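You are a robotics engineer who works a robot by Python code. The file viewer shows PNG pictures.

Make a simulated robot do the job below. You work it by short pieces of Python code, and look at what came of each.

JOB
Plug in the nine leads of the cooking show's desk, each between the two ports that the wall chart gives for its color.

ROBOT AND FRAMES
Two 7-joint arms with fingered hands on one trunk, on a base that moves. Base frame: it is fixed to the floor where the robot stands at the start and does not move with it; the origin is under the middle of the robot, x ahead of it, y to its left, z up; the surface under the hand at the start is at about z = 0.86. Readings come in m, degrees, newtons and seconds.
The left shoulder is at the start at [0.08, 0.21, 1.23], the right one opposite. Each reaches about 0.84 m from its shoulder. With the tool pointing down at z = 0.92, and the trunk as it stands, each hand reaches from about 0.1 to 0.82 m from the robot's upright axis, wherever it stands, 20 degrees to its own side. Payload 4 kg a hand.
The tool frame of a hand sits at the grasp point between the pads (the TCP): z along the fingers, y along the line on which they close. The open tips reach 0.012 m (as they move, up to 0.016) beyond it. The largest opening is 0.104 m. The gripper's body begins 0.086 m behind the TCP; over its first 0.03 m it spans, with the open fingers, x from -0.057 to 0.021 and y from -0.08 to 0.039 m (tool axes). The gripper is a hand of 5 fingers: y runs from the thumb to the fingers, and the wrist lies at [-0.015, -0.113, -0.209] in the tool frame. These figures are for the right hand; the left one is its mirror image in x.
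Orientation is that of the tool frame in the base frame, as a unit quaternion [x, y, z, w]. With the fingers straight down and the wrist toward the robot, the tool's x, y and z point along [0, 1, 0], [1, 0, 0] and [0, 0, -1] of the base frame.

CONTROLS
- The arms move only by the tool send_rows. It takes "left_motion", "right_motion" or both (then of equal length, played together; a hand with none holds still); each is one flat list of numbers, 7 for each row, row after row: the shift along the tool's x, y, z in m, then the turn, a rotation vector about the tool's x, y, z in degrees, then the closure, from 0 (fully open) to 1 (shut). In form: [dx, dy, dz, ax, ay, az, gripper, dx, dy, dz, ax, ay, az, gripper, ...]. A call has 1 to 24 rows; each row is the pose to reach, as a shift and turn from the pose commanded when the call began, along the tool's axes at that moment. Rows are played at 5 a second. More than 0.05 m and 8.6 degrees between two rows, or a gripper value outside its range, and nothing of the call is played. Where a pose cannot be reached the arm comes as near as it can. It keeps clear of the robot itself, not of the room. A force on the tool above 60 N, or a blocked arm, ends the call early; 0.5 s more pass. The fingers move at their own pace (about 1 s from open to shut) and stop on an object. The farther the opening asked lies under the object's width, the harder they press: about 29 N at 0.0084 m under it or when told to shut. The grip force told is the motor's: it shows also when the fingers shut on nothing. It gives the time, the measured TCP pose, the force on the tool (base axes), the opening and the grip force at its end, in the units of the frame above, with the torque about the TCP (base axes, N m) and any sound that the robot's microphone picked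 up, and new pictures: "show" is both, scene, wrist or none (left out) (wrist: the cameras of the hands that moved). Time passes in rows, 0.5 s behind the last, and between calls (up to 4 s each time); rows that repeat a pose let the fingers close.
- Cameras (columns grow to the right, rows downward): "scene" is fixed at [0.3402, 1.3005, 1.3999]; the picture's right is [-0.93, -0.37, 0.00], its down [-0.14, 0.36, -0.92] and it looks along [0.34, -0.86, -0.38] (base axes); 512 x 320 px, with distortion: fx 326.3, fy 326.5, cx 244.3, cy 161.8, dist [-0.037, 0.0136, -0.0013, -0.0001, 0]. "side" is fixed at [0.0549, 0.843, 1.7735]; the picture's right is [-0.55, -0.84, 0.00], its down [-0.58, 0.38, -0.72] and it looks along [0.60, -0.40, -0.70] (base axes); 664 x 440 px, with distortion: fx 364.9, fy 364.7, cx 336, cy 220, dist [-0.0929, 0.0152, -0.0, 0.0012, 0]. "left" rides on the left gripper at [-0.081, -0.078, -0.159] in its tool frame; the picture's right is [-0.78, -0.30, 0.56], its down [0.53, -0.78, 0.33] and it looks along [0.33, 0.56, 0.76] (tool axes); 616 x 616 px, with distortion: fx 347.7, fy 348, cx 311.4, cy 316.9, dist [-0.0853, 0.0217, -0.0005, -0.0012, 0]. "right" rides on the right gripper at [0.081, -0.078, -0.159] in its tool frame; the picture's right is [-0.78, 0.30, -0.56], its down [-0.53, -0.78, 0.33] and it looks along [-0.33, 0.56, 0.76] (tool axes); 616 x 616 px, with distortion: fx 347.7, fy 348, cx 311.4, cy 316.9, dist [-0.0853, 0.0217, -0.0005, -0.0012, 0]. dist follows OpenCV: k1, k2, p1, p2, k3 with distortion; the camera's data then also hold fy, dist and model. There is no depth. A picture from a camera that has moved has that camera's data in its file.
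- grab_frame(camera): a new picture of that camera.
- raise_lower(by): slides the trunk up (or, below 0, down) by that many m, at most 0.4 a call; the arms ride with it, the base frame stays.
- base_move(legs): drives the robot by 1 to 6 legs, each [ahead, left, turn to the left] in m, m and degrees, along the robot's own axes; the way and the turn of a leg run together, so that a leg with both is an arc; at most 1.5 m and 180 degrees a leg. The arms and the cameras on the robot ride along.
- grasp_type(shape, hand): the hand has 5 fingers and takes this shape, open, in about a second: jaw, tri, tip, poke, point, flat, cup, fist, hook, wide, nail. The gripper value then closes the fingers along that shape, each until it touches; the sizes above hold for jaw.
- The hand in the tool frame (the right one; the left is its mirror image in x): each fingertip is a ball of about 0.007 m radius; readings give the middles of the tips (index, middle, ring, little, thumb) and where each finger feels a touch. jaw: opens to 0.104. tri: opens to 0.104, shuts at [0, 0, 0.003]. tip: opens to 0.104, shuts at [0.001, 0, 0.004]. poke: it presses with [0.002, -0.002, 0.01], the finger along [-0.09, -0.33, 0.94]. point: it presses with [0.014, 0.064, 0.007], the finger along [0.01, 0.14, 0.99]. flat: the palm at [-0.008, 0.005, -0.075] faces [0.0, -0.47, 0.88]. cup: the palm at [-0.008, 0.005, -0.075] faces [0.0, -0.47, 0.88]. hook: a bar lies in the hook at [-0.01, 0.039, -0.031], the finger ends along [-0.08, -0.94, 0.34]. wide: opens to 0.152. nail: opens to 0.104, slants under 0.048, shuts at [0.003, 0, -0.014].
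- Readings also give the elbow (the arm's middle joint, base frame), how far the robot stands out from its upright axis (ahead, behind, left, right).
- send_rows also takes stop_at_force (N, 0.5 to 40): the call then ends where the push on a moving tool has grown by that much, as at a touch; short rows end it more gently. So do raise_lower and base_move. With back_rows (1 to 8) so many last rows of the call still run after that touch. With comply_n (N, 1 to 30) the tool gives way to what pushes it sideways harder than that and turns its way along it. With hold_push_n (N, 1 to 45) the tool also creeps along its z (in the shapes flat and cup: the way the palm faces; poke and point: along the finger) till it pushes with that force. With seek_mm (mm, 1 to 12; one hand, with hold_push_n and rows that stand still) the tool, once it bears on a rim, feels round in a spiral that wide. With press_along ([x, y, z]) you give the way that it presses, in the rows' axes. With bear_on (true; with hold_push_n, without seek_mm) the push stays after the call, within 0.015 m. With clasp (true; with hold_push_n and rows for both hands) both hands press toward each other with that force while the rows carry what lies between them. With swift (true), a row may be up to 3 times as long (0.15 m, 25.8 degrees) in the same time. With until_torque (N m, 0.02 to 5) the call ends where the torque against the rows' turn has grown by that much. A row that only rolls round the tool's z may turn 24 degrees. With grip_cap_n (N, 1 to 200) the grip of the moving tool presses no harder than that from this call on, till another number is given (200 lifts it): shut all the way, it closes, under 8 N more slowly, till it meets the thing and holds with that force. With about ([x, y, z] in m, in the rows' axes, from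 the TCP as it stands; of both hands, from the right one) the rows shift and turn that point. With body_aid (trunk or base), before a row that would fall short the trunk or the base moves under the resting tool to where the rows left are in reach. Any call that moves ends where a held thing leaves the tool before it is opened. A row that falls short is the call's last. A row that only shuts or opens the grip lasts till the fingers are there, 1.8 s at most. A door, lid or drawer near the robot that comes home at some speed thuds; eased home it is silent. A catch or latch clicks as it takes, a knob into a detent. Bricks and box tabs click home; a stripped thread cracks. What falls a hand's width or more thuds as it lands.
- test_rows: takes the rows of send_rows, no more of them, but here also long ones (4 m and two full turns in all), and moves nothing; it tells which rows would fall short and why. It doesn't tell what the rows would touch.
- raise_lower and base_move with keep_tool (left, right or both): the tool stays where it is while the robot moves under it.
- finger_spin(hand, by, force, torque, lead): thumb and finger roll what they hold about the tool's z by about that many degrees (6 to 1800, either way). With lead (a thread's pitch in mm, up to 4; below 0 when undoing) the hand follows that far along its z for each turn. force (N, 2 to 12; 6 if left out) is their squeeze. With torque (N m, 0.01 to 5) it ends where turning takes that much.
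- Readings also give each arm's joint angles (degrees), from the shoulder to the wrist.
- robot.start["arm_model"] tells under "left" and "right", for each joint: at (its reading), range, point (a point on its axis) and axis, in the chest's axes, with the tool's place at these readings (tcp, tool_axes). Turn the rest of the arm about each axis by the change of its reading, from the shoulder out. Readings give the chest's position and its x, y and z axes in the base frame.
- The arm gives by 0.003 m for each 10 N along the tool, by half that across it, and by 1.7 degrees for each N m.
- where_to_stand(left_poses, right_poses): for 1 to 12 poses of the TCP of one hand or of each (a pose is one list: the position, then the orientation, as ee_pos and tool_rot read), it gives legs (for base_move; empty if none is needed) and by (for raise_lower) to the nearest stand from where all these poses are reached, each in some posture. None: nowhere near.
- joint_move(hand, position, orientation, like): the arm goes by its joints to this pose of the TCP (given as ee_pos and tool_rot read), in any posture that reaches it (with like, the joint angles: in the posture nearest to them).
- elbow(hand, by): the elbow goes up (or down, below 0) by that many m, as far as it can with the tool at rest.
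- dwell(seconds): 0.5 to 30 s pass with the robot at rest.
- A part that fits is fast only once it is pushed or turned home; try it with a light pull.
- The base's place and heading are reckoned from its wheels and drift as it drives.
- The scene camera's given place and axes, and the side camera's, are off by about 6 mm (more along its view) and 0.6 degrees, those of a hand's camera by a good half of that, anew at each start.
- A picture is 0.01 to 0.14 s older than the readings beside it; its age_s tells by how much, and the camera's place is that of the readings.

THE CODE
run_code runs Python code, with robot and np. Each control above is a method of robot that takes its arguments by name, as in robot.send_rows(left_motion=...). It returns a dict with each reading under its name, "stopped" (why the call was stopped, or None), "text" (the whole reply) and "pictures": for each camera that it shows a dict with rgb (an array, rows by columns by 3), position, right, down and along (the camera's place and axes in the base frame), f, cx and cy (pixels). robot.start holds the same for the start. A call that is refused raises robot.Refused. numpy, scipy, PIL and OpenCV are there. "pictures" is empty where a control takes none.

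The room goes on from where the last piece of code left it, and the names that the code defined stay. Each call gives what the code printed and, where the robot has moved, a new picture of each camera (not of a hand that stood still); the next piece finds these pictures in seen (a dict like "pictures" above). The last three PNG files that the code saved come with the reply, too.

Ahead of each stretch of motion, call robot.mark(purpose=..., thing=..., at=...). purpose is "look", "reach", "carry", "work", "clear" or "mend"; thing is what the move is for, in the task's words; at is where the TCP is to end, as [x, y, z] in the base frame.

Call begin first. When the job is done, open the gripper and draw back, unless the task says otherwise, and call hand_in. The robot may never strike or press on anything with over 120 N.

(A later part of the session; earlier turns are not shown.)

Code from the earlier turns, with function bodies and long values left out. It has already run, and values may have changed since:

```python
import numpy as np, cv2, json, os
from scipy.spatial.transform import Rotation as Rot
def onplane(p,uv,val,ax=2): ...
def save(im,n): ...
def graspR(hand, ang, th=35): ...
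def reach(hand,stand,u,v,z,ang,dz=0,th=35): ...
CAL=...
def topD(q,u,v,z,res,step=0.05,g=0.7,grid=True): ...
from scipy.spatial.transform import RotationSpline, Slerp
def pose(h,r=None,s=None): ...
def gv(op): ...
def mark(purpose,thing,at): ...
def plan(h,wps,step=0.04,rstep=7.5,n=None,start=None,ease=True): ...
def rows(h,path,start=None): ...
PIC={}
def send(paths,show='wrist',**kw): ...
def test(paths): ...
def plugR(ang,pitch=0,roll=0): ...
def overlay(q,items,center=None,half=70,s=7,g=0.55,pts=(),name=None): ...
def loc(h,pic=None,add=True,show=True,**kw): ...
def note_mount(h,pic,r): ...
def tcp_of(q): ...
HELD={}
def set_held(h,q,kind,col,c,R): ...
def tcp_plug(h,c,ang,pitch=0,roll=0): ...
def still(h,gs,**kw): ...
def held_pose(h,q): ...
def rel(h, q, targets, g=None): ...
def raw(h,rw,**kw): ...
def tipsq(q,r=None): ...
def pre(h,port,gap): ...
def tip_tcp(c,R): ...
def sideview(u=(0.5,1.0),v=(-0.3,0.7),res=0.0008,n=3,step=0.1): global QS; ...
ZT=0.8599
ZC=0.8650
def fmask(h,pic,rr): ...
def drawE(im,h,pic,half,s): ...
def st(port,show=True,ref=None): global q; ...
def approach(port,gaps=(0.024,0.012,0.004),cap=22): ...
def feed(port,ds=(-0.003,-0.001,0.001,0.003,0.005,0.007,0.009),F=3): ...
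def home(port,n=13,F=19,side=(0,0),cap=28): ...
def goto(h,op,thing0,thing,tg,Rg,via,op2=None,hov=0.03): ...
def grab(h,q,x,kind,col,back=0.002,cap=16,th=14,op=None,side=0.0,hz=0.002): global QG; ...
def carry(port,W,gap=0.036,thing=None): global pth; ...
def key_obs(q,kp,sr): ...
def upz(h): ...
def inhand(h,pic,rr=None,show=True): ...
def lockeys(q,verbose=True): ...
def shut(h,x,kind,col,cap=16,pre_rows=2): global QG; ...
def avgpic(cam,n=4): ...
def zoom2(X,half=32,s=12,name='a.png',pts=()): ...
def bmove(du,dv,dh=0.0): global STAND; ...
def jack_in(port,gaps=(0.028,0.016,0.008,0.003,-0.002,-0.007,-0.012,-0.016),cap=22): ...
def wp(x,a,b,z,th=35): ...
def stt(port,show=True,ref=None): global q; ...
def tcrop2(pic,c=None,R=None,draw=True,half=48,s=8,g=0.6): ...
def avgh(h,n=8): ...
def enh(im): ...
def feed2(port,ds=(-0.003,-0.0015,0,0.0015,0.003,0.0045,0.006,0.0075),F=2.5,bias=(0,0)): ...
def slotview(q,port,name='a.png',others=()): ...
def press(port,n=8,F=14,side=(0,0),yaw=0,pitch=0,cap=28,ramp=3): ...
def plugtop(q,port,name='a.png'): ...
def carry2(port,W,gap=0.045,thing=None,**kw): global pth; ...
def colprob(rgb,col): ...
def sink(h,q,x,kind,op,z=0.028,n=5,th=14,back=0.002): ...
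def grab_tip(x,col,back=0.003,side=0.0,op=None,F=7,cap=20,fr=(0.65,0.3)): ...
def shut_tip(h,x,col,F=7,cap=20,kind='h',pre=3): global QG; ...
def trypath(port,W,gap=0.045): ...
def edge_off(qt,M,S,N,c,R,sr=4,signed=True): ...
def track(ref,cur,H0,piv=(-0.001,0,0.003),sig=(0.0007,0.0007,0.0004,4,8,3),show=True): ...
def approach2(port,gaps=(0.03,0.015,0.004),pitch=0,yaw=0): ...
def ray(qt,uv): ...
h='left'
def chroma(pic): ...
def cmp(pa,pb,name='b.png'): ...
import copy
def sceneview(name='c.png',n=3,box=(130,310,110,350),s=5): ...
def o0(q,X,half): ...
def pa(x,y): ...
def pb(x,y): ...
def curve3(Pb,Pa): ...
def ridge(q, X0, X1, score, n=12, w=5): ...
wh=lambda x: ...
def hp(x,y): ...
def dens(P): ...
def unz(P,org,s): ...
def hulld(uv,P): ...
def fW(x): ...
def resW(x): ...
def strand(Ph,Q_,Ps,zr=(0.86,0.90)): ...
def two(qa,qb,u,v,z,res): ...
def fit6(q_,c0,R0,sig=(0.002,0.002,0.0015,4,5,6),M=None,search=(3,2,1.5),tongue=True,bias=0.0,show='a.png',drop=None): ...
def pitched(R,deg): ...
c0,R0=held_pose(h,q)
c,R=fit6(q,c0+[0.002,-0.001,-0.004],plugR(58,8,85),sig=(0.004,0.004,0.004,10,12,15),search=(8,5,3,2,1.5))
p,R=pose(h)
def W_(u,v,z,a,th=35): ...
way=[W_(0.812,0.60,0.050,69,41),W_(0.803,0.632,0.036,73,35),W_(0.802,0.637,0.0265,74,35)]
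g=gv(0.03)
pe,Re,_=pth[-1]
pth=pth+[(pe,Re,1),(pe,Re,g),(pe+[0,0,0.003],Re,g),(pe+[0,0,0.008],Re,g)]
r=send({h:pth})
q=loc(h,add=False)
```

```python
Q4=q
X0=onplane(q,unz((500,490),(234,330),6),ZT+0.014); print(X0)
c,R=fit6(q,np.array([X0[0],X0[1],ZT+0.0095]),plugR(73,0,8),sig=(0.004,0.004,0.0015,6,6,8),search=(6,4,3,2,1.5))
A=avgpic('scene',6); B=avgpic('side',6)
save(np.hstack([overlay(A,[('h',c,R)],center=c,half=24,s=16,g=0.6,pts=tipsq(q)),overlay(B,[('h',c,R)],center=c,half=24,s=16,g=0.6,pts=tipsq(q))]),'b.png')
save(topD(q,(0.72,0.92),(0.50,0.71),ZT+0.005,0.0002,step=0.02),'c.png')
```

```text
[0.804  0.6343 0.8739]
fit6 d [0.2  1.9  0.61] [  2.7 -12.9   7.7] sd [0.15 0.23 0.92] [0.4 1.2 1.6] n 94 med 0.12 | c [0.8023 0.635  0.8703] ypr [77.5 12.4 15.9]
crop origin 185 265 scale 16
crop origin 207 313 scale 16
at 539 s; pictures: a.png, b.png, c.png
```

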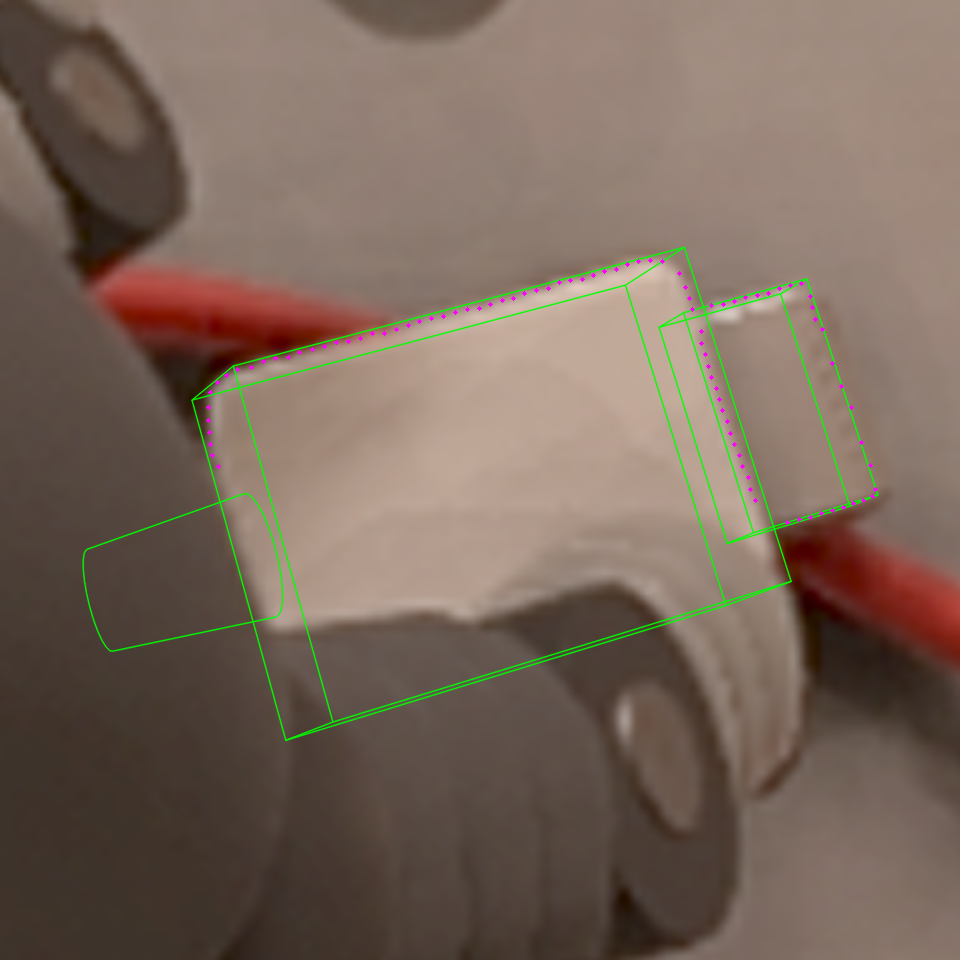

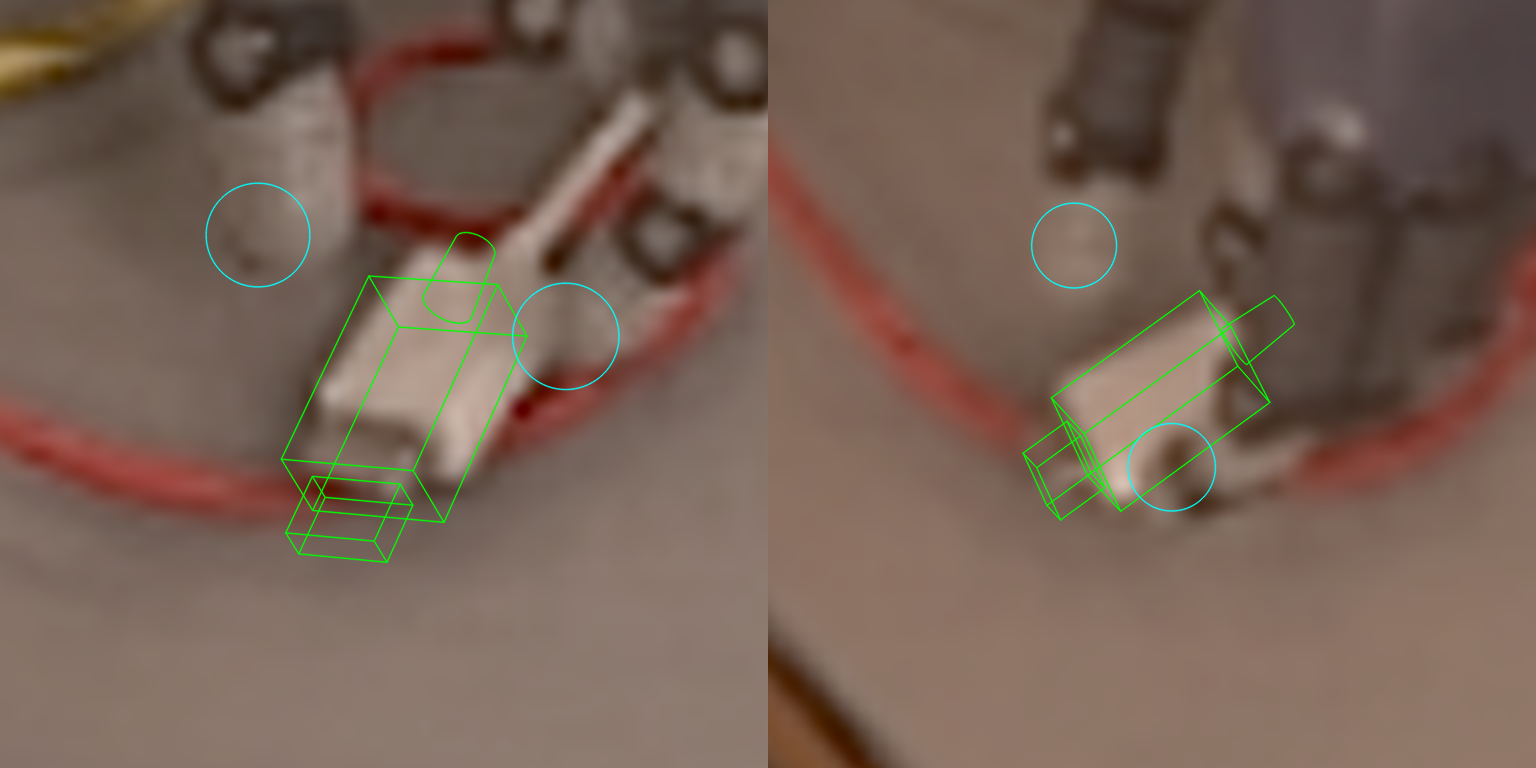

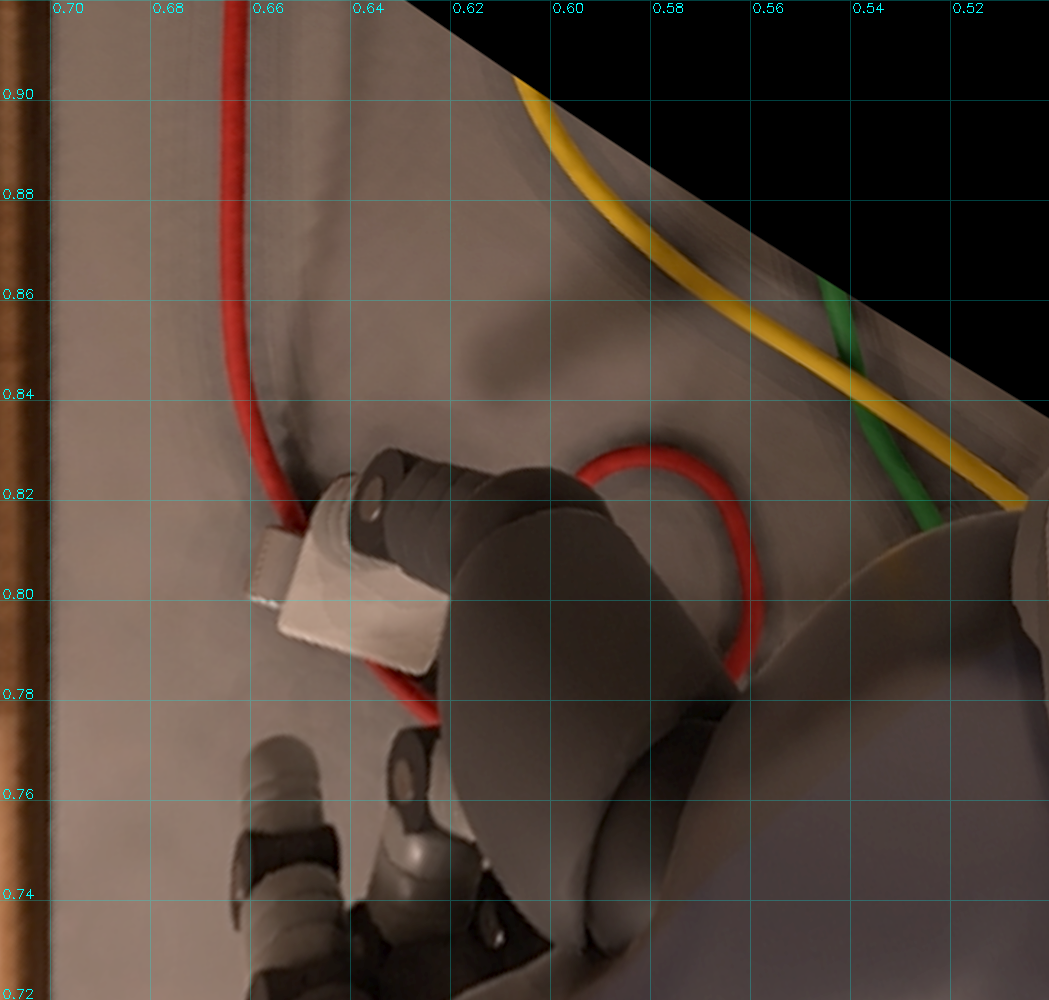

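```python
seated=lambda p_:('h',CAL['port'][p_]+[-0.0149,0,0],np.eye(3))
save(overlay(A,[seated('CART'),seated('STOVE')],center=np.array([0.875,0.63,0.878]),half=48,s=14,g=0.6,pts=tipsq(q))[300:1050],'a.png')
save(overlay(A,[],center=c,half=20,s=24,g=0.6),'b.png')
save(overlay(B,[seated('CART'),seated('STOVE')],center=np.array([0.875,0.63,0.878]),half=40,s=14,g=0.6,pts=tipsq(q)),'c.png')
```

```text
crop origin 129 234 scale 14
crop origin 189 269 scale 24
crop origin 175 278 scale 14
at 539 s; pictures: a.png, b.png, c.png
```

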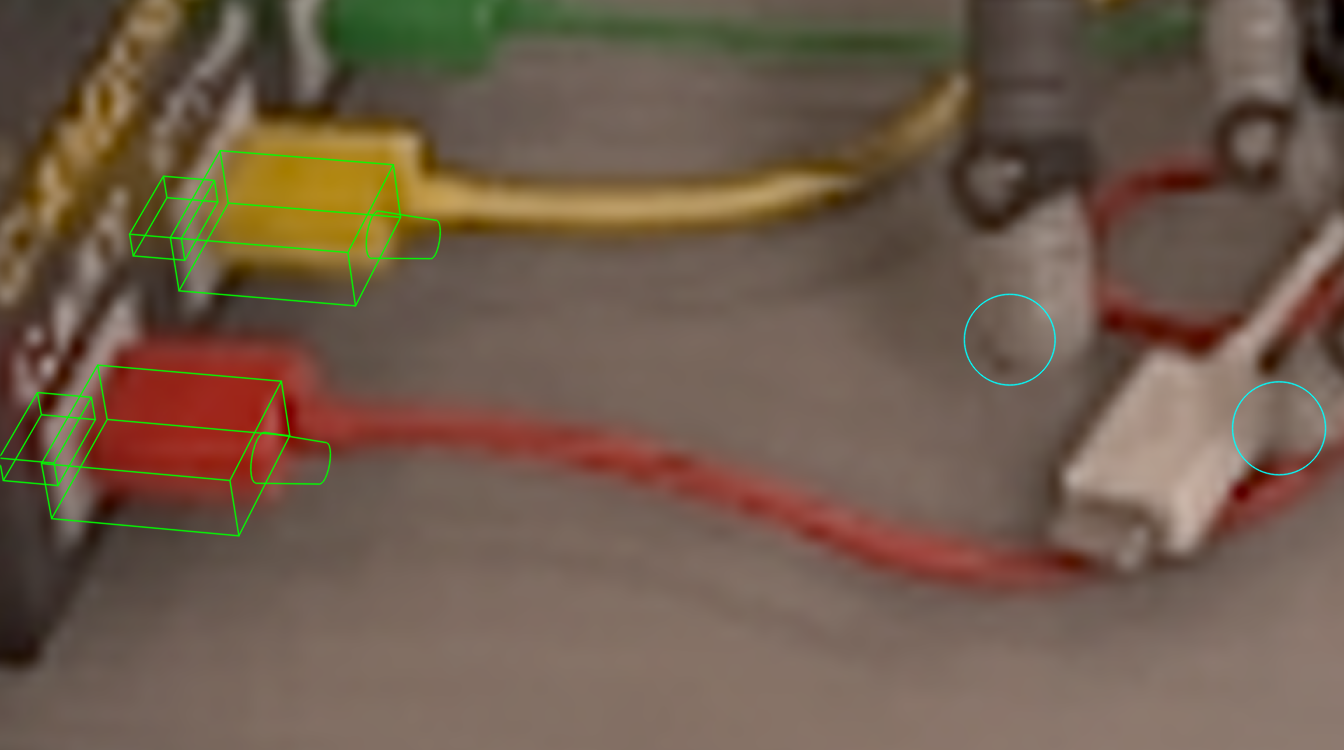

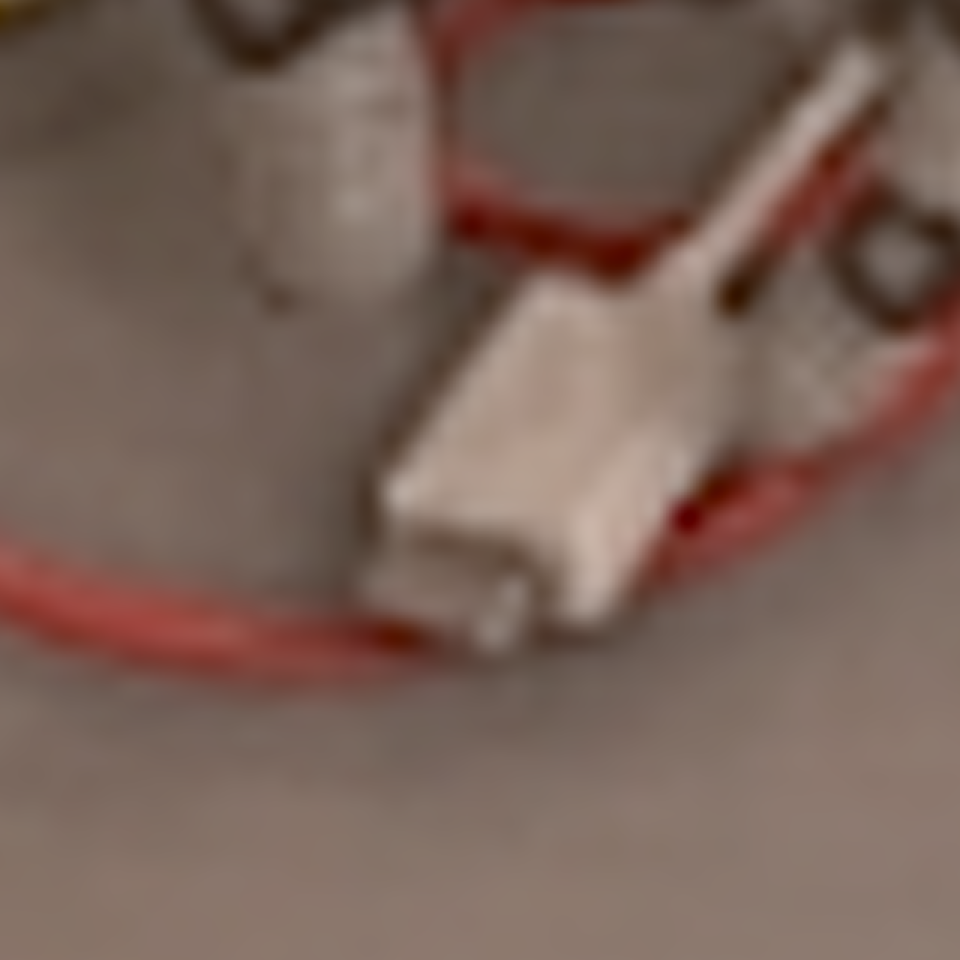

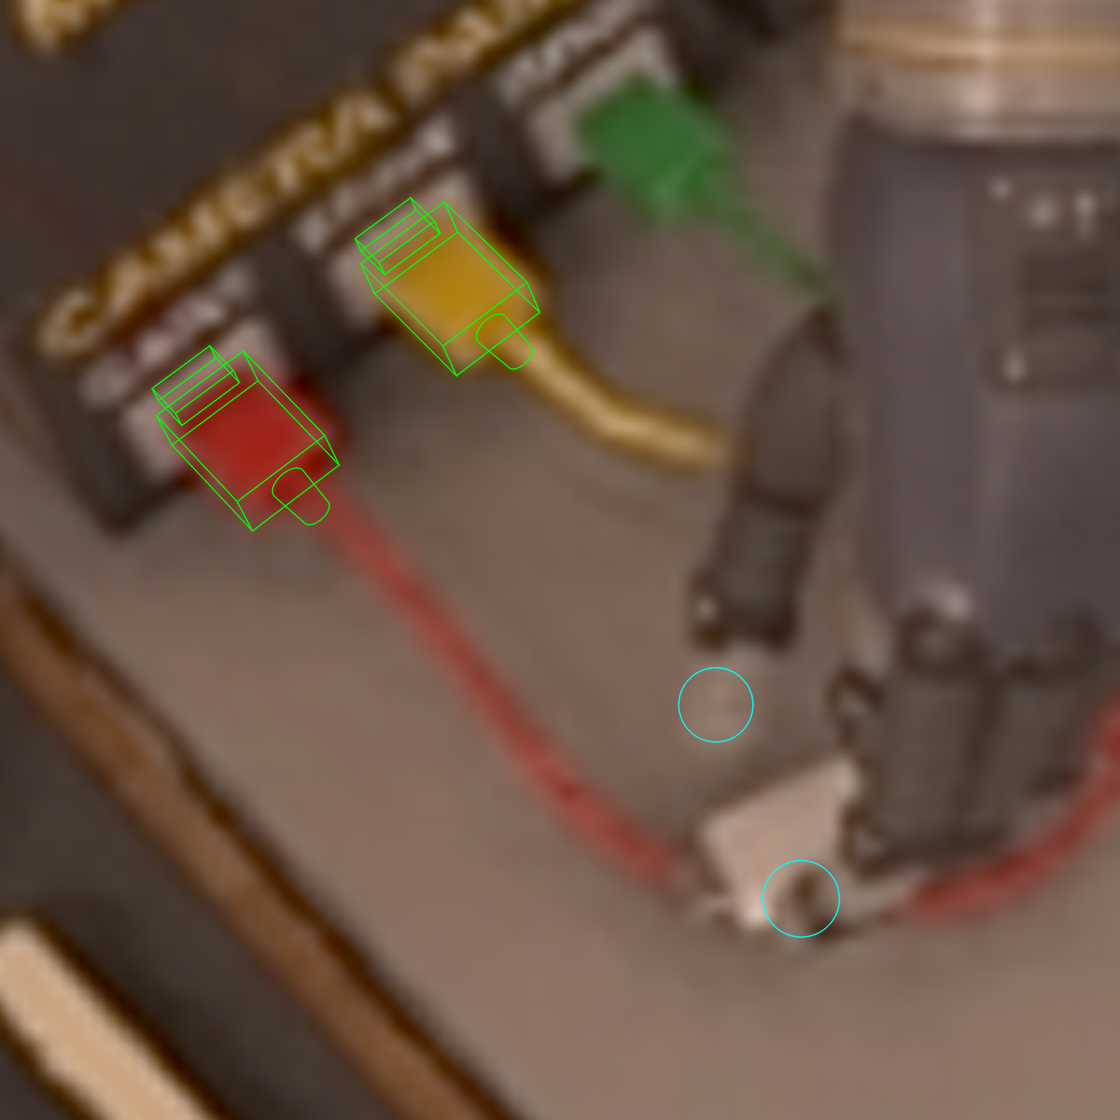

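```python
cW=np.array([0.8023,0.635,ZT+0.0108]); Rp=plugR(77,-8,8); Rg=Rp@graspR(h,0,35)
tg=tip_tcp(cW+Rp@[-0.003,0,0.0015],Rg); p,R=tcp_of(q); sl=Slerp([0,1],Rot.from_matrix([R,Rg]))
T=[(tg+(p-tg)*[a,a,b],sl(min(1,t)).as_matrix()) for a,b,t in [(0.6,0.85,0.35),(0.2,0.55,0.7),(0,0.25,1),(0,0,1)]]
rw=rel(h,q,T); t_=robot.test_rows(left_motion=rw)['text']; print(t_[:60])
mark('reach','white lead',tg)
r=raw(h,rw); note_mount(h,PIC[h],r); avgh(h,4); q=loc(h,add=False); print(r['left_fingertips'],r.get('left_touch'))
c,R=fit6(q,cW,plugR(77.5,-10,10),sig=(0.002,0.002,0.0015,4,6,8),search=(4,3,2,1.5))
for X,_ in tipsq(q): print((R.T@(X-c)*1e3).round(1),'h',round((X[2]-ZT)*1e3,1))
A=avgpic('scene',6); A['cx']+=2.2; A['cy']-=2.1
save(overlay(A,[('h',c,R)],center=c,half=20,s=24,g=0.6,pts=tipsq(q)),'b.png')
```

```text
every row is in reach
left fingertips at the last pose, as n
left t 540.1 pos [0.6135, 0.8103, 0.875] F [1.1, -0.6, 3.0] M [-0.02, -0.06, -0.04] open 0.0331 grip 0.1 q [13.9, 58.9, 48.4, 33.5, -90.5, -94.2, 137.0] elb [0.5799, 0.4627, 1.0597]
  stopped: None {'left_touch': [None, None, None, None, [0.0044, -0.0251, 0.011]], "left joints allow a turn about the tool's z of": [310.0, -30.0]}
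   D [0.8003 0.629  0.875 ] F desk [ 0.9 -0.9  3. ]
left 2 
   view shift mm [0. 0. 0.] deg [0. 0. 0.]
[[-0.0006, 0.0226, 0.0037], [0.0077, -0.004, -0.047], [0.0245, -0.0065, -0.0552], [0.0361, -0.0076, -0.0625], [0.0004, -0.0227, 0.003]] [None, None, None, None, [0.0044, -0.0251, 0.011]]
fit6 d [-1.91 -2.16  1.81] [0.7 0.1 0.7] sd [0.21 0.29 0.72] [0.4 1.2 2.8] n 141 med 0.31 | c [0.8043 0.6329 0.8724] ypr [78.2  9.8 10.8]
[-0.8 24.8 -1.6] h 15.7
[ -2.6 -20.4   0.4] h 9.6
crop origin 191 265 scale 24
at 540 s; pictures: scene, left, side, a.png, b.png
```

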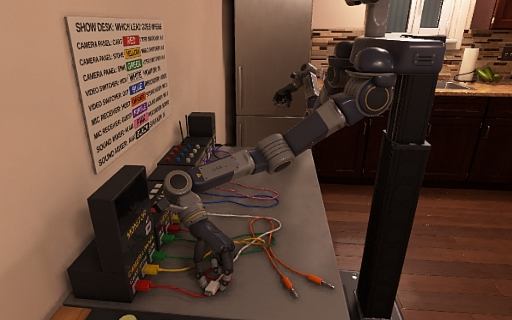

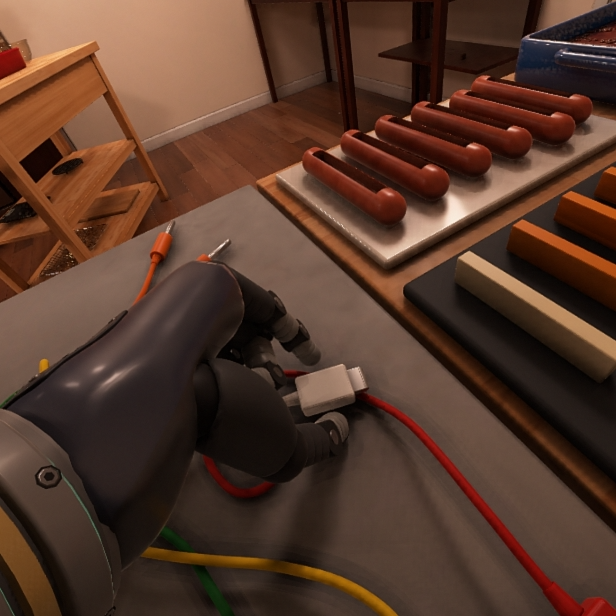

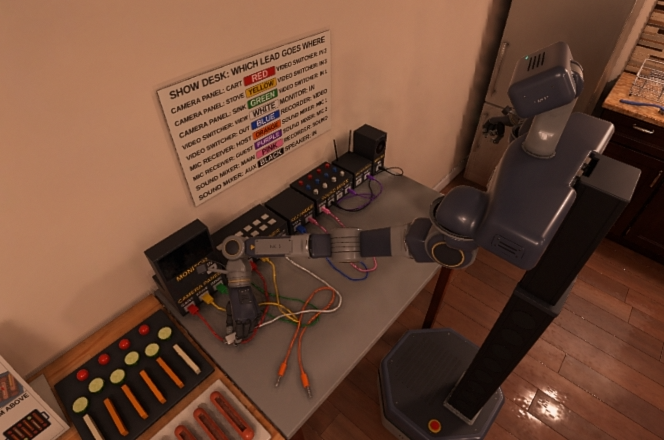

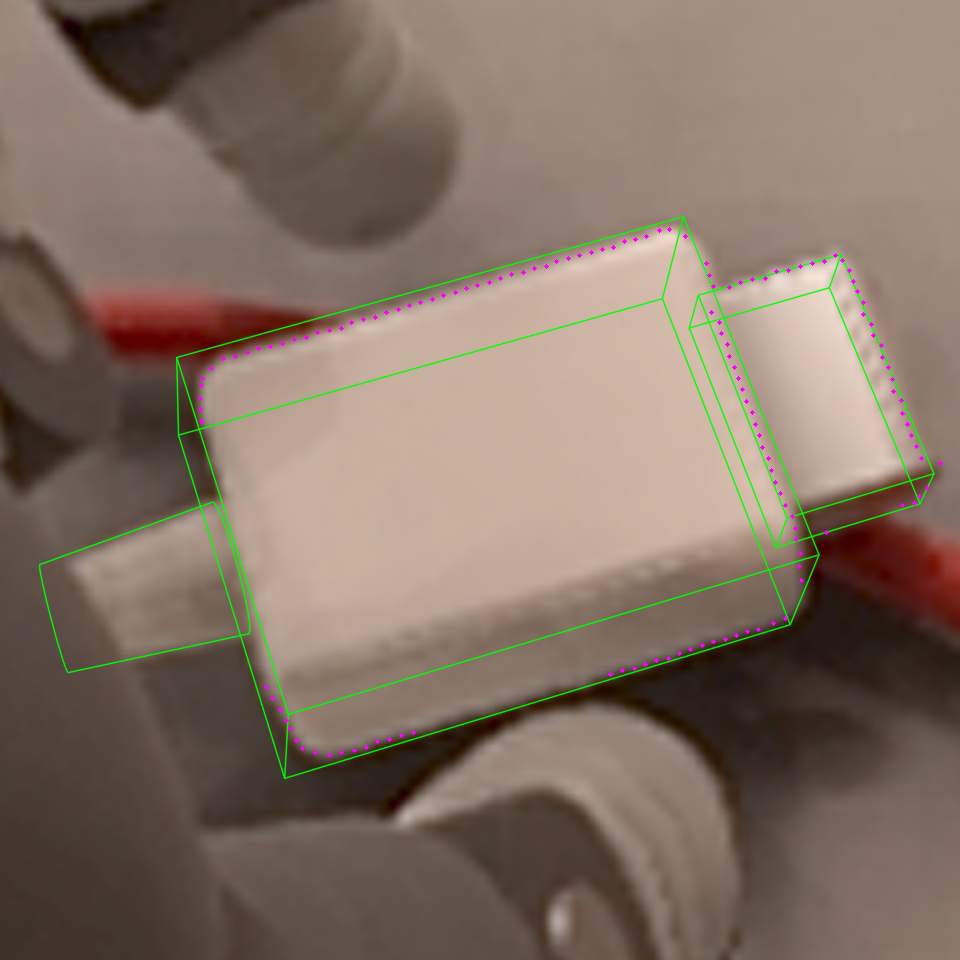

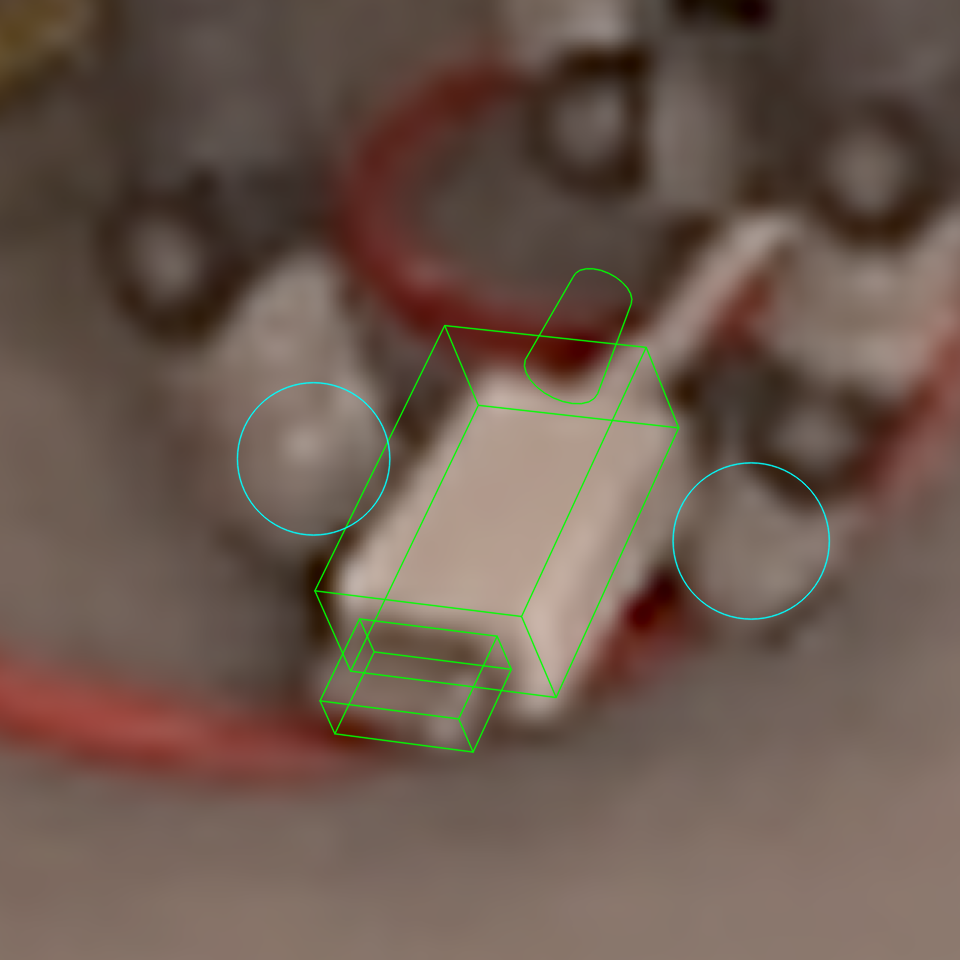

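```python
Q5=q
r=still(h,[1,1,1],grip_cap_n=20); note_mount(h,PIC[h],r); avgh(h,5); q=loc(h,add=False); QG=q; print(r['left_fingertips'],r.get('left_touch'))
c,R=fit6(q,np.array([0.8025,0.6335,ZT+0.011]),plugR(76,-6,7),sig=(0.002,0.002,0.0015,4,6,8),search=(4,3,2,1.5))
for X,_ in tipsq(q): print((R.T@(X-c)*1e3).round(1),'h',round((X[2]-ZT)*1e3,1))
set_held(h,q,'h','white',c,R); print('up',upz(h)); H0=copy.deepcopy(HELD[h])
def scn(n=6): A=avgpic('scene',n); A['cx']+=2.2; A['cy']-=2.1; return A
A=scn(); save(overlay(A,[('h',c,R)],center=c,half=20,s=24,g=0.6,pts=tipsq(q)),'b.png')
```

```text
left t 542.0 pos [0.6139, 0.8136, 0.8754] F [-0.8, 0.1, 0.5] M [0.0, 0.01, -0.02] open 0.0183 grip 9.8 q [14.0, 58.9, 48.4, 33.4, -90.5, -94.1, 137.1] elb [0.5799, 0.4627, 1.0597]
  stopped: None {'left_mean force': [0.29, -0.32, 1.02], 'left_touch': [[-0.0017, 0.0108, 0.0026], None, None, None, [-0.0012, -0.0109, 0.0037]], 'right_mean force': [0.05, 0.14, 0.05], "left joints allow a turn about the tool's z of": [310.0, -30.0]}
   D [0.8015 0.632  0.8754] tips [-0.0009, 0.0152, 0.0033] [-0.0016, -0.016, 0.0028]
left 2 
   view shift mm [0. 0. 0.] deg [0. 0. 0.]
[[-0.0009, 0.0152, 0.0033], [0.0085, -0.0043, -0.0553], [0.0248, -0.0069, -0.0636], [0.0351, -0.0066, -0.069], [-0.0016, -0.016, 0.0028]] [[-0.0017, 0.0108, 0.0026], None, None, None, [-0.0012, -0.0109, 0.0037]]
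fit6 d [ 0.26  0.78 -0.95] [ 1.6 -3.8  9.8] sd [0.14 0.39 0.76] [0.6 1.1 2.6] n 99 med 0.19 | c [0.8017 0.6339 0.87  ] ypr [78.1  9.6 17. ]
[-1.1 15.9 -0.5] h 14.4
[ -1.2 -14.8   5.1] h 10.8
in hand: centre [-0.7 -0.6  5.6] skew yaw,pitch(-up),roll [0.6 1.7 8.8]
up -0.004163987081418046
crop origin 192 266 scale 24
at 542 s; pictures: scene, left, side, a.png, b.png
```

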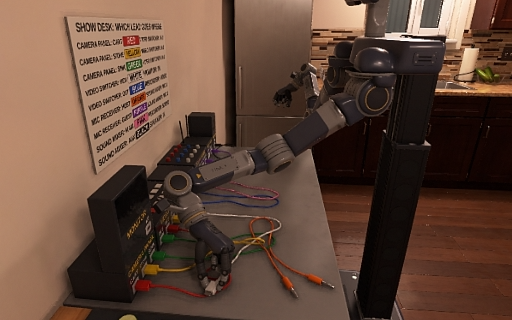

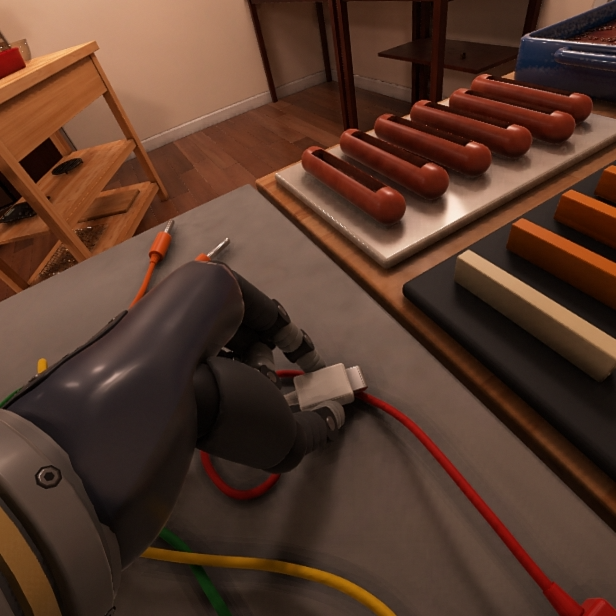

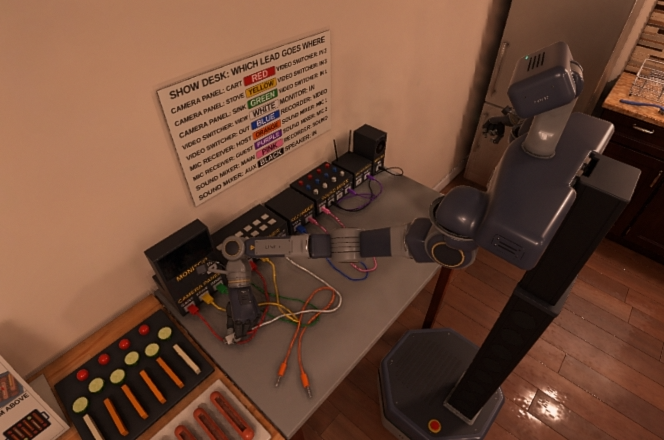

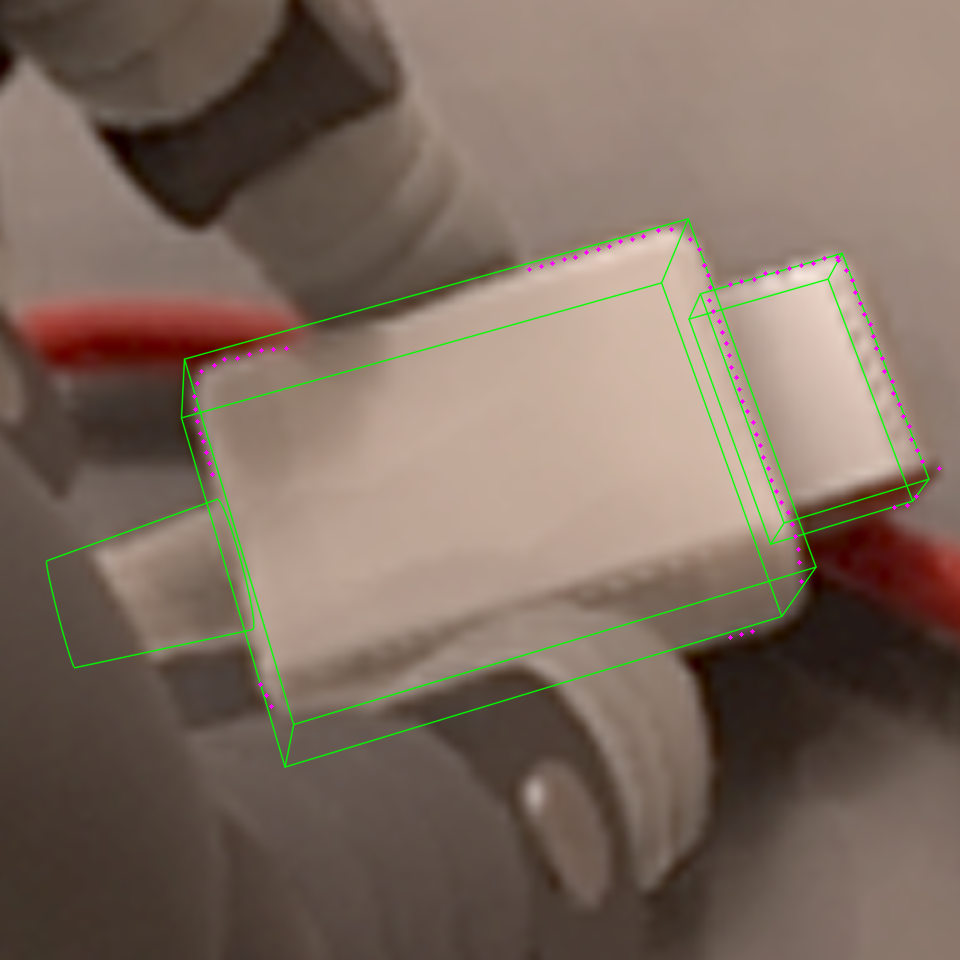

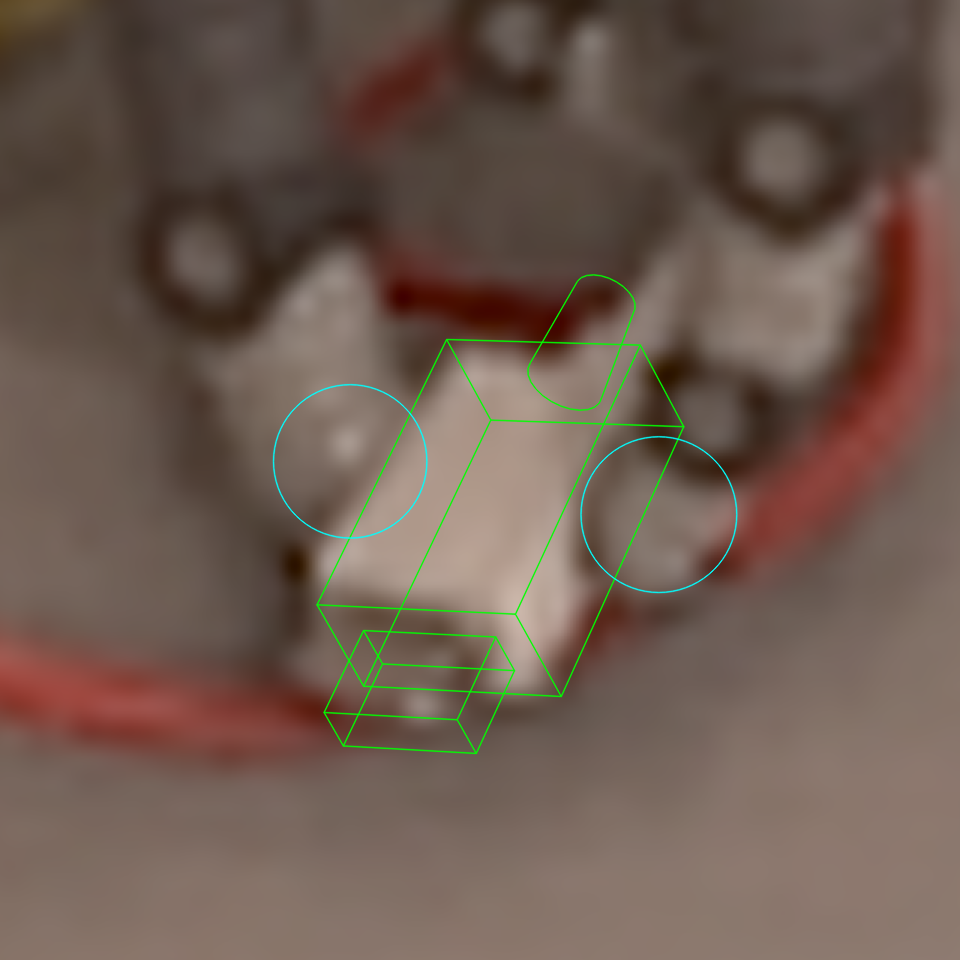

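```python
Rn=graspR(h,0,35).T
HELD[h]['R']=Rn@plugR(0.3,0.5,0); HELD[h]['c']=np.array([-0.0007,-0.0006,0.0050]); H0=copy.deepcopy(HELD[h])
W=[([0.802,0.635,0.886],76,-2,3),([0.808,0.632,0.922],66,8,0),([0.838,0.607,0.957],38,9,0),([0.868,0.573,0.967],10,3,0)]
cp=pre(h,'MON',0.04)
pth=plan(h,[tcp_plug(h,np.array(w[0],float),*w[1:])+(1,) for w in W+[(cp,0)]])
for p_,R_,_ in pth: print((p_+R_@[0.015,-0.113,-0.209]).round(3),(p_+R_@[-0.081,-0.078,-0.159]).round(3))
print(pose(h)[0]+pose(h)[1]@[0.015,-0.113,-0.209]); _=test({h:pth})
```

```text
[0.897 0.487 1.045] [0.89  0.6   1.053]
[0.876 0.47  1.058] [0.874 0.583 1.073]
[0.855 0.451 1.067] [0.863 0.562 1.092]
[0.835 0.439 1.076] [0.854 0.547 1.104]
[0.817 0.431 1.086] [0.85  0.536 1.115]
[0.801 0.425 1.095] [0.847 0.524 1.124]
[0.784 0.421 1.101] [0.843 0.514 1.13 ]
[0.771 0.422 1.107] [0.842 0.507 1.135]
[0.759 0.426 1.115] [0.841 0.501 1.14 ]
[0.75  0.431 1.122] [0.841 0.496 1.144]
[0.746 0.438 1.127] [0.845 0.491 1.146]
[0.757 0.444 1.13 ] [0.862 0.484 1.145]
[0.766 0.447 1.13 ] [0.873 0.481 1.144]
[0.9089 0.4944 1.0373]
every row is in reach
left fingertips at the last pose, as now bent (base frame): [[0.724, 0.781, 0.964], [0.689, 0.753, 1.008], [0.672, 0.745, 1.005], [0.66, 0.742, 1.003], [0.731, 0.751, 0.965]]
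at 542 s; pictures: scene, side
```

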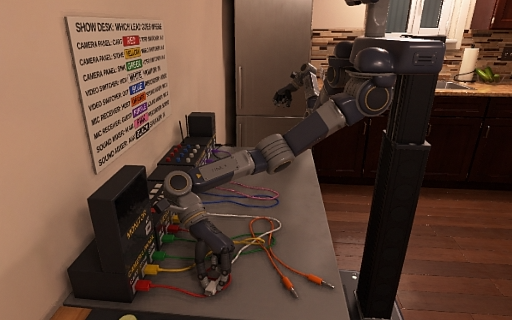

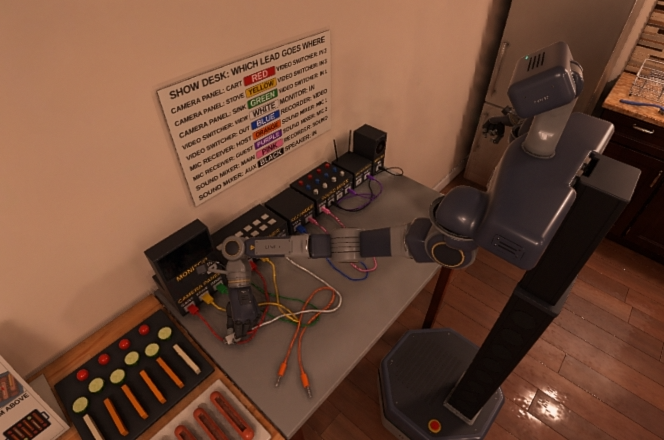

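```python
mark('carry','white lead, plug to the monitor IN',pth[-1][0])
r=send({h:pth}); note_mount(h,PIC[h],r); avgh(h,5); stt('MON',ref=QG); print(r.get('left_touch')); cmp(QG,PIC[h],'b.png')
A=scn(); save(overlay(A,[('h',)+held_pose(h,q),seated('SINK'),seated('STOVE')],center=np.array([0.88,0.558,0.925]),half=48,s=11,g=0.6),'c.png')
```

```text
left t 545.1 pos [0.7249, 0.7648, 0.9667] F [-0.3, -0.6, 0.0] M [-0.04, 0.02, 0.01] open 0.0178 grip 8.9 q [-2.0, 39.3, 47.0, 90.6, -31.9, -67.3, 50.0] elb [0.5307, 0.379, 0.9827]
  stopped: None {'left_touch': [[-0.0002, 0.0102, 0.0043], None, None, None, [-0.0004, -0.0104, 0.0023]], "left joints allow a turn about the tool's z of": [220.0, -150.0]}
   D [0.8961 0.5561 0.9667] err mm [-0.8 -2.9  0.1] deg [-0.  -0.1  0.1] rows 13
left 2 MON(4.0,1.5|0.97)
   view shift mm [-1.7  1.5 -0. ] deg [ 0.02 -0.06 -0.  ]
   keys n 378 med 0.21 shift mm [-0.  -0.1  0.8] [-0.01 -0.01 -0.02] size [-0.01  0.03]
  depth,v,z [-41.7  -1.2   0.1] ypr [ 0.2  0.1 -0. ] F,M (array([-0.45, -0.5 ,  0.  ]), array([-0.033,  0.03 ,  0.01 ])) heard None tips [0.0002, 0.0153, 0.0038] [-0.0003, -0.017, 0.0018]
[[-0.0002, 0.0102, 0.0043], None, None, None, [-0.0004, -0.0104, 0.0023]]
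crop origin 137 194 scale 11
at 546 s; pictures: scene, left, side, a.png, b.png, c.png
```

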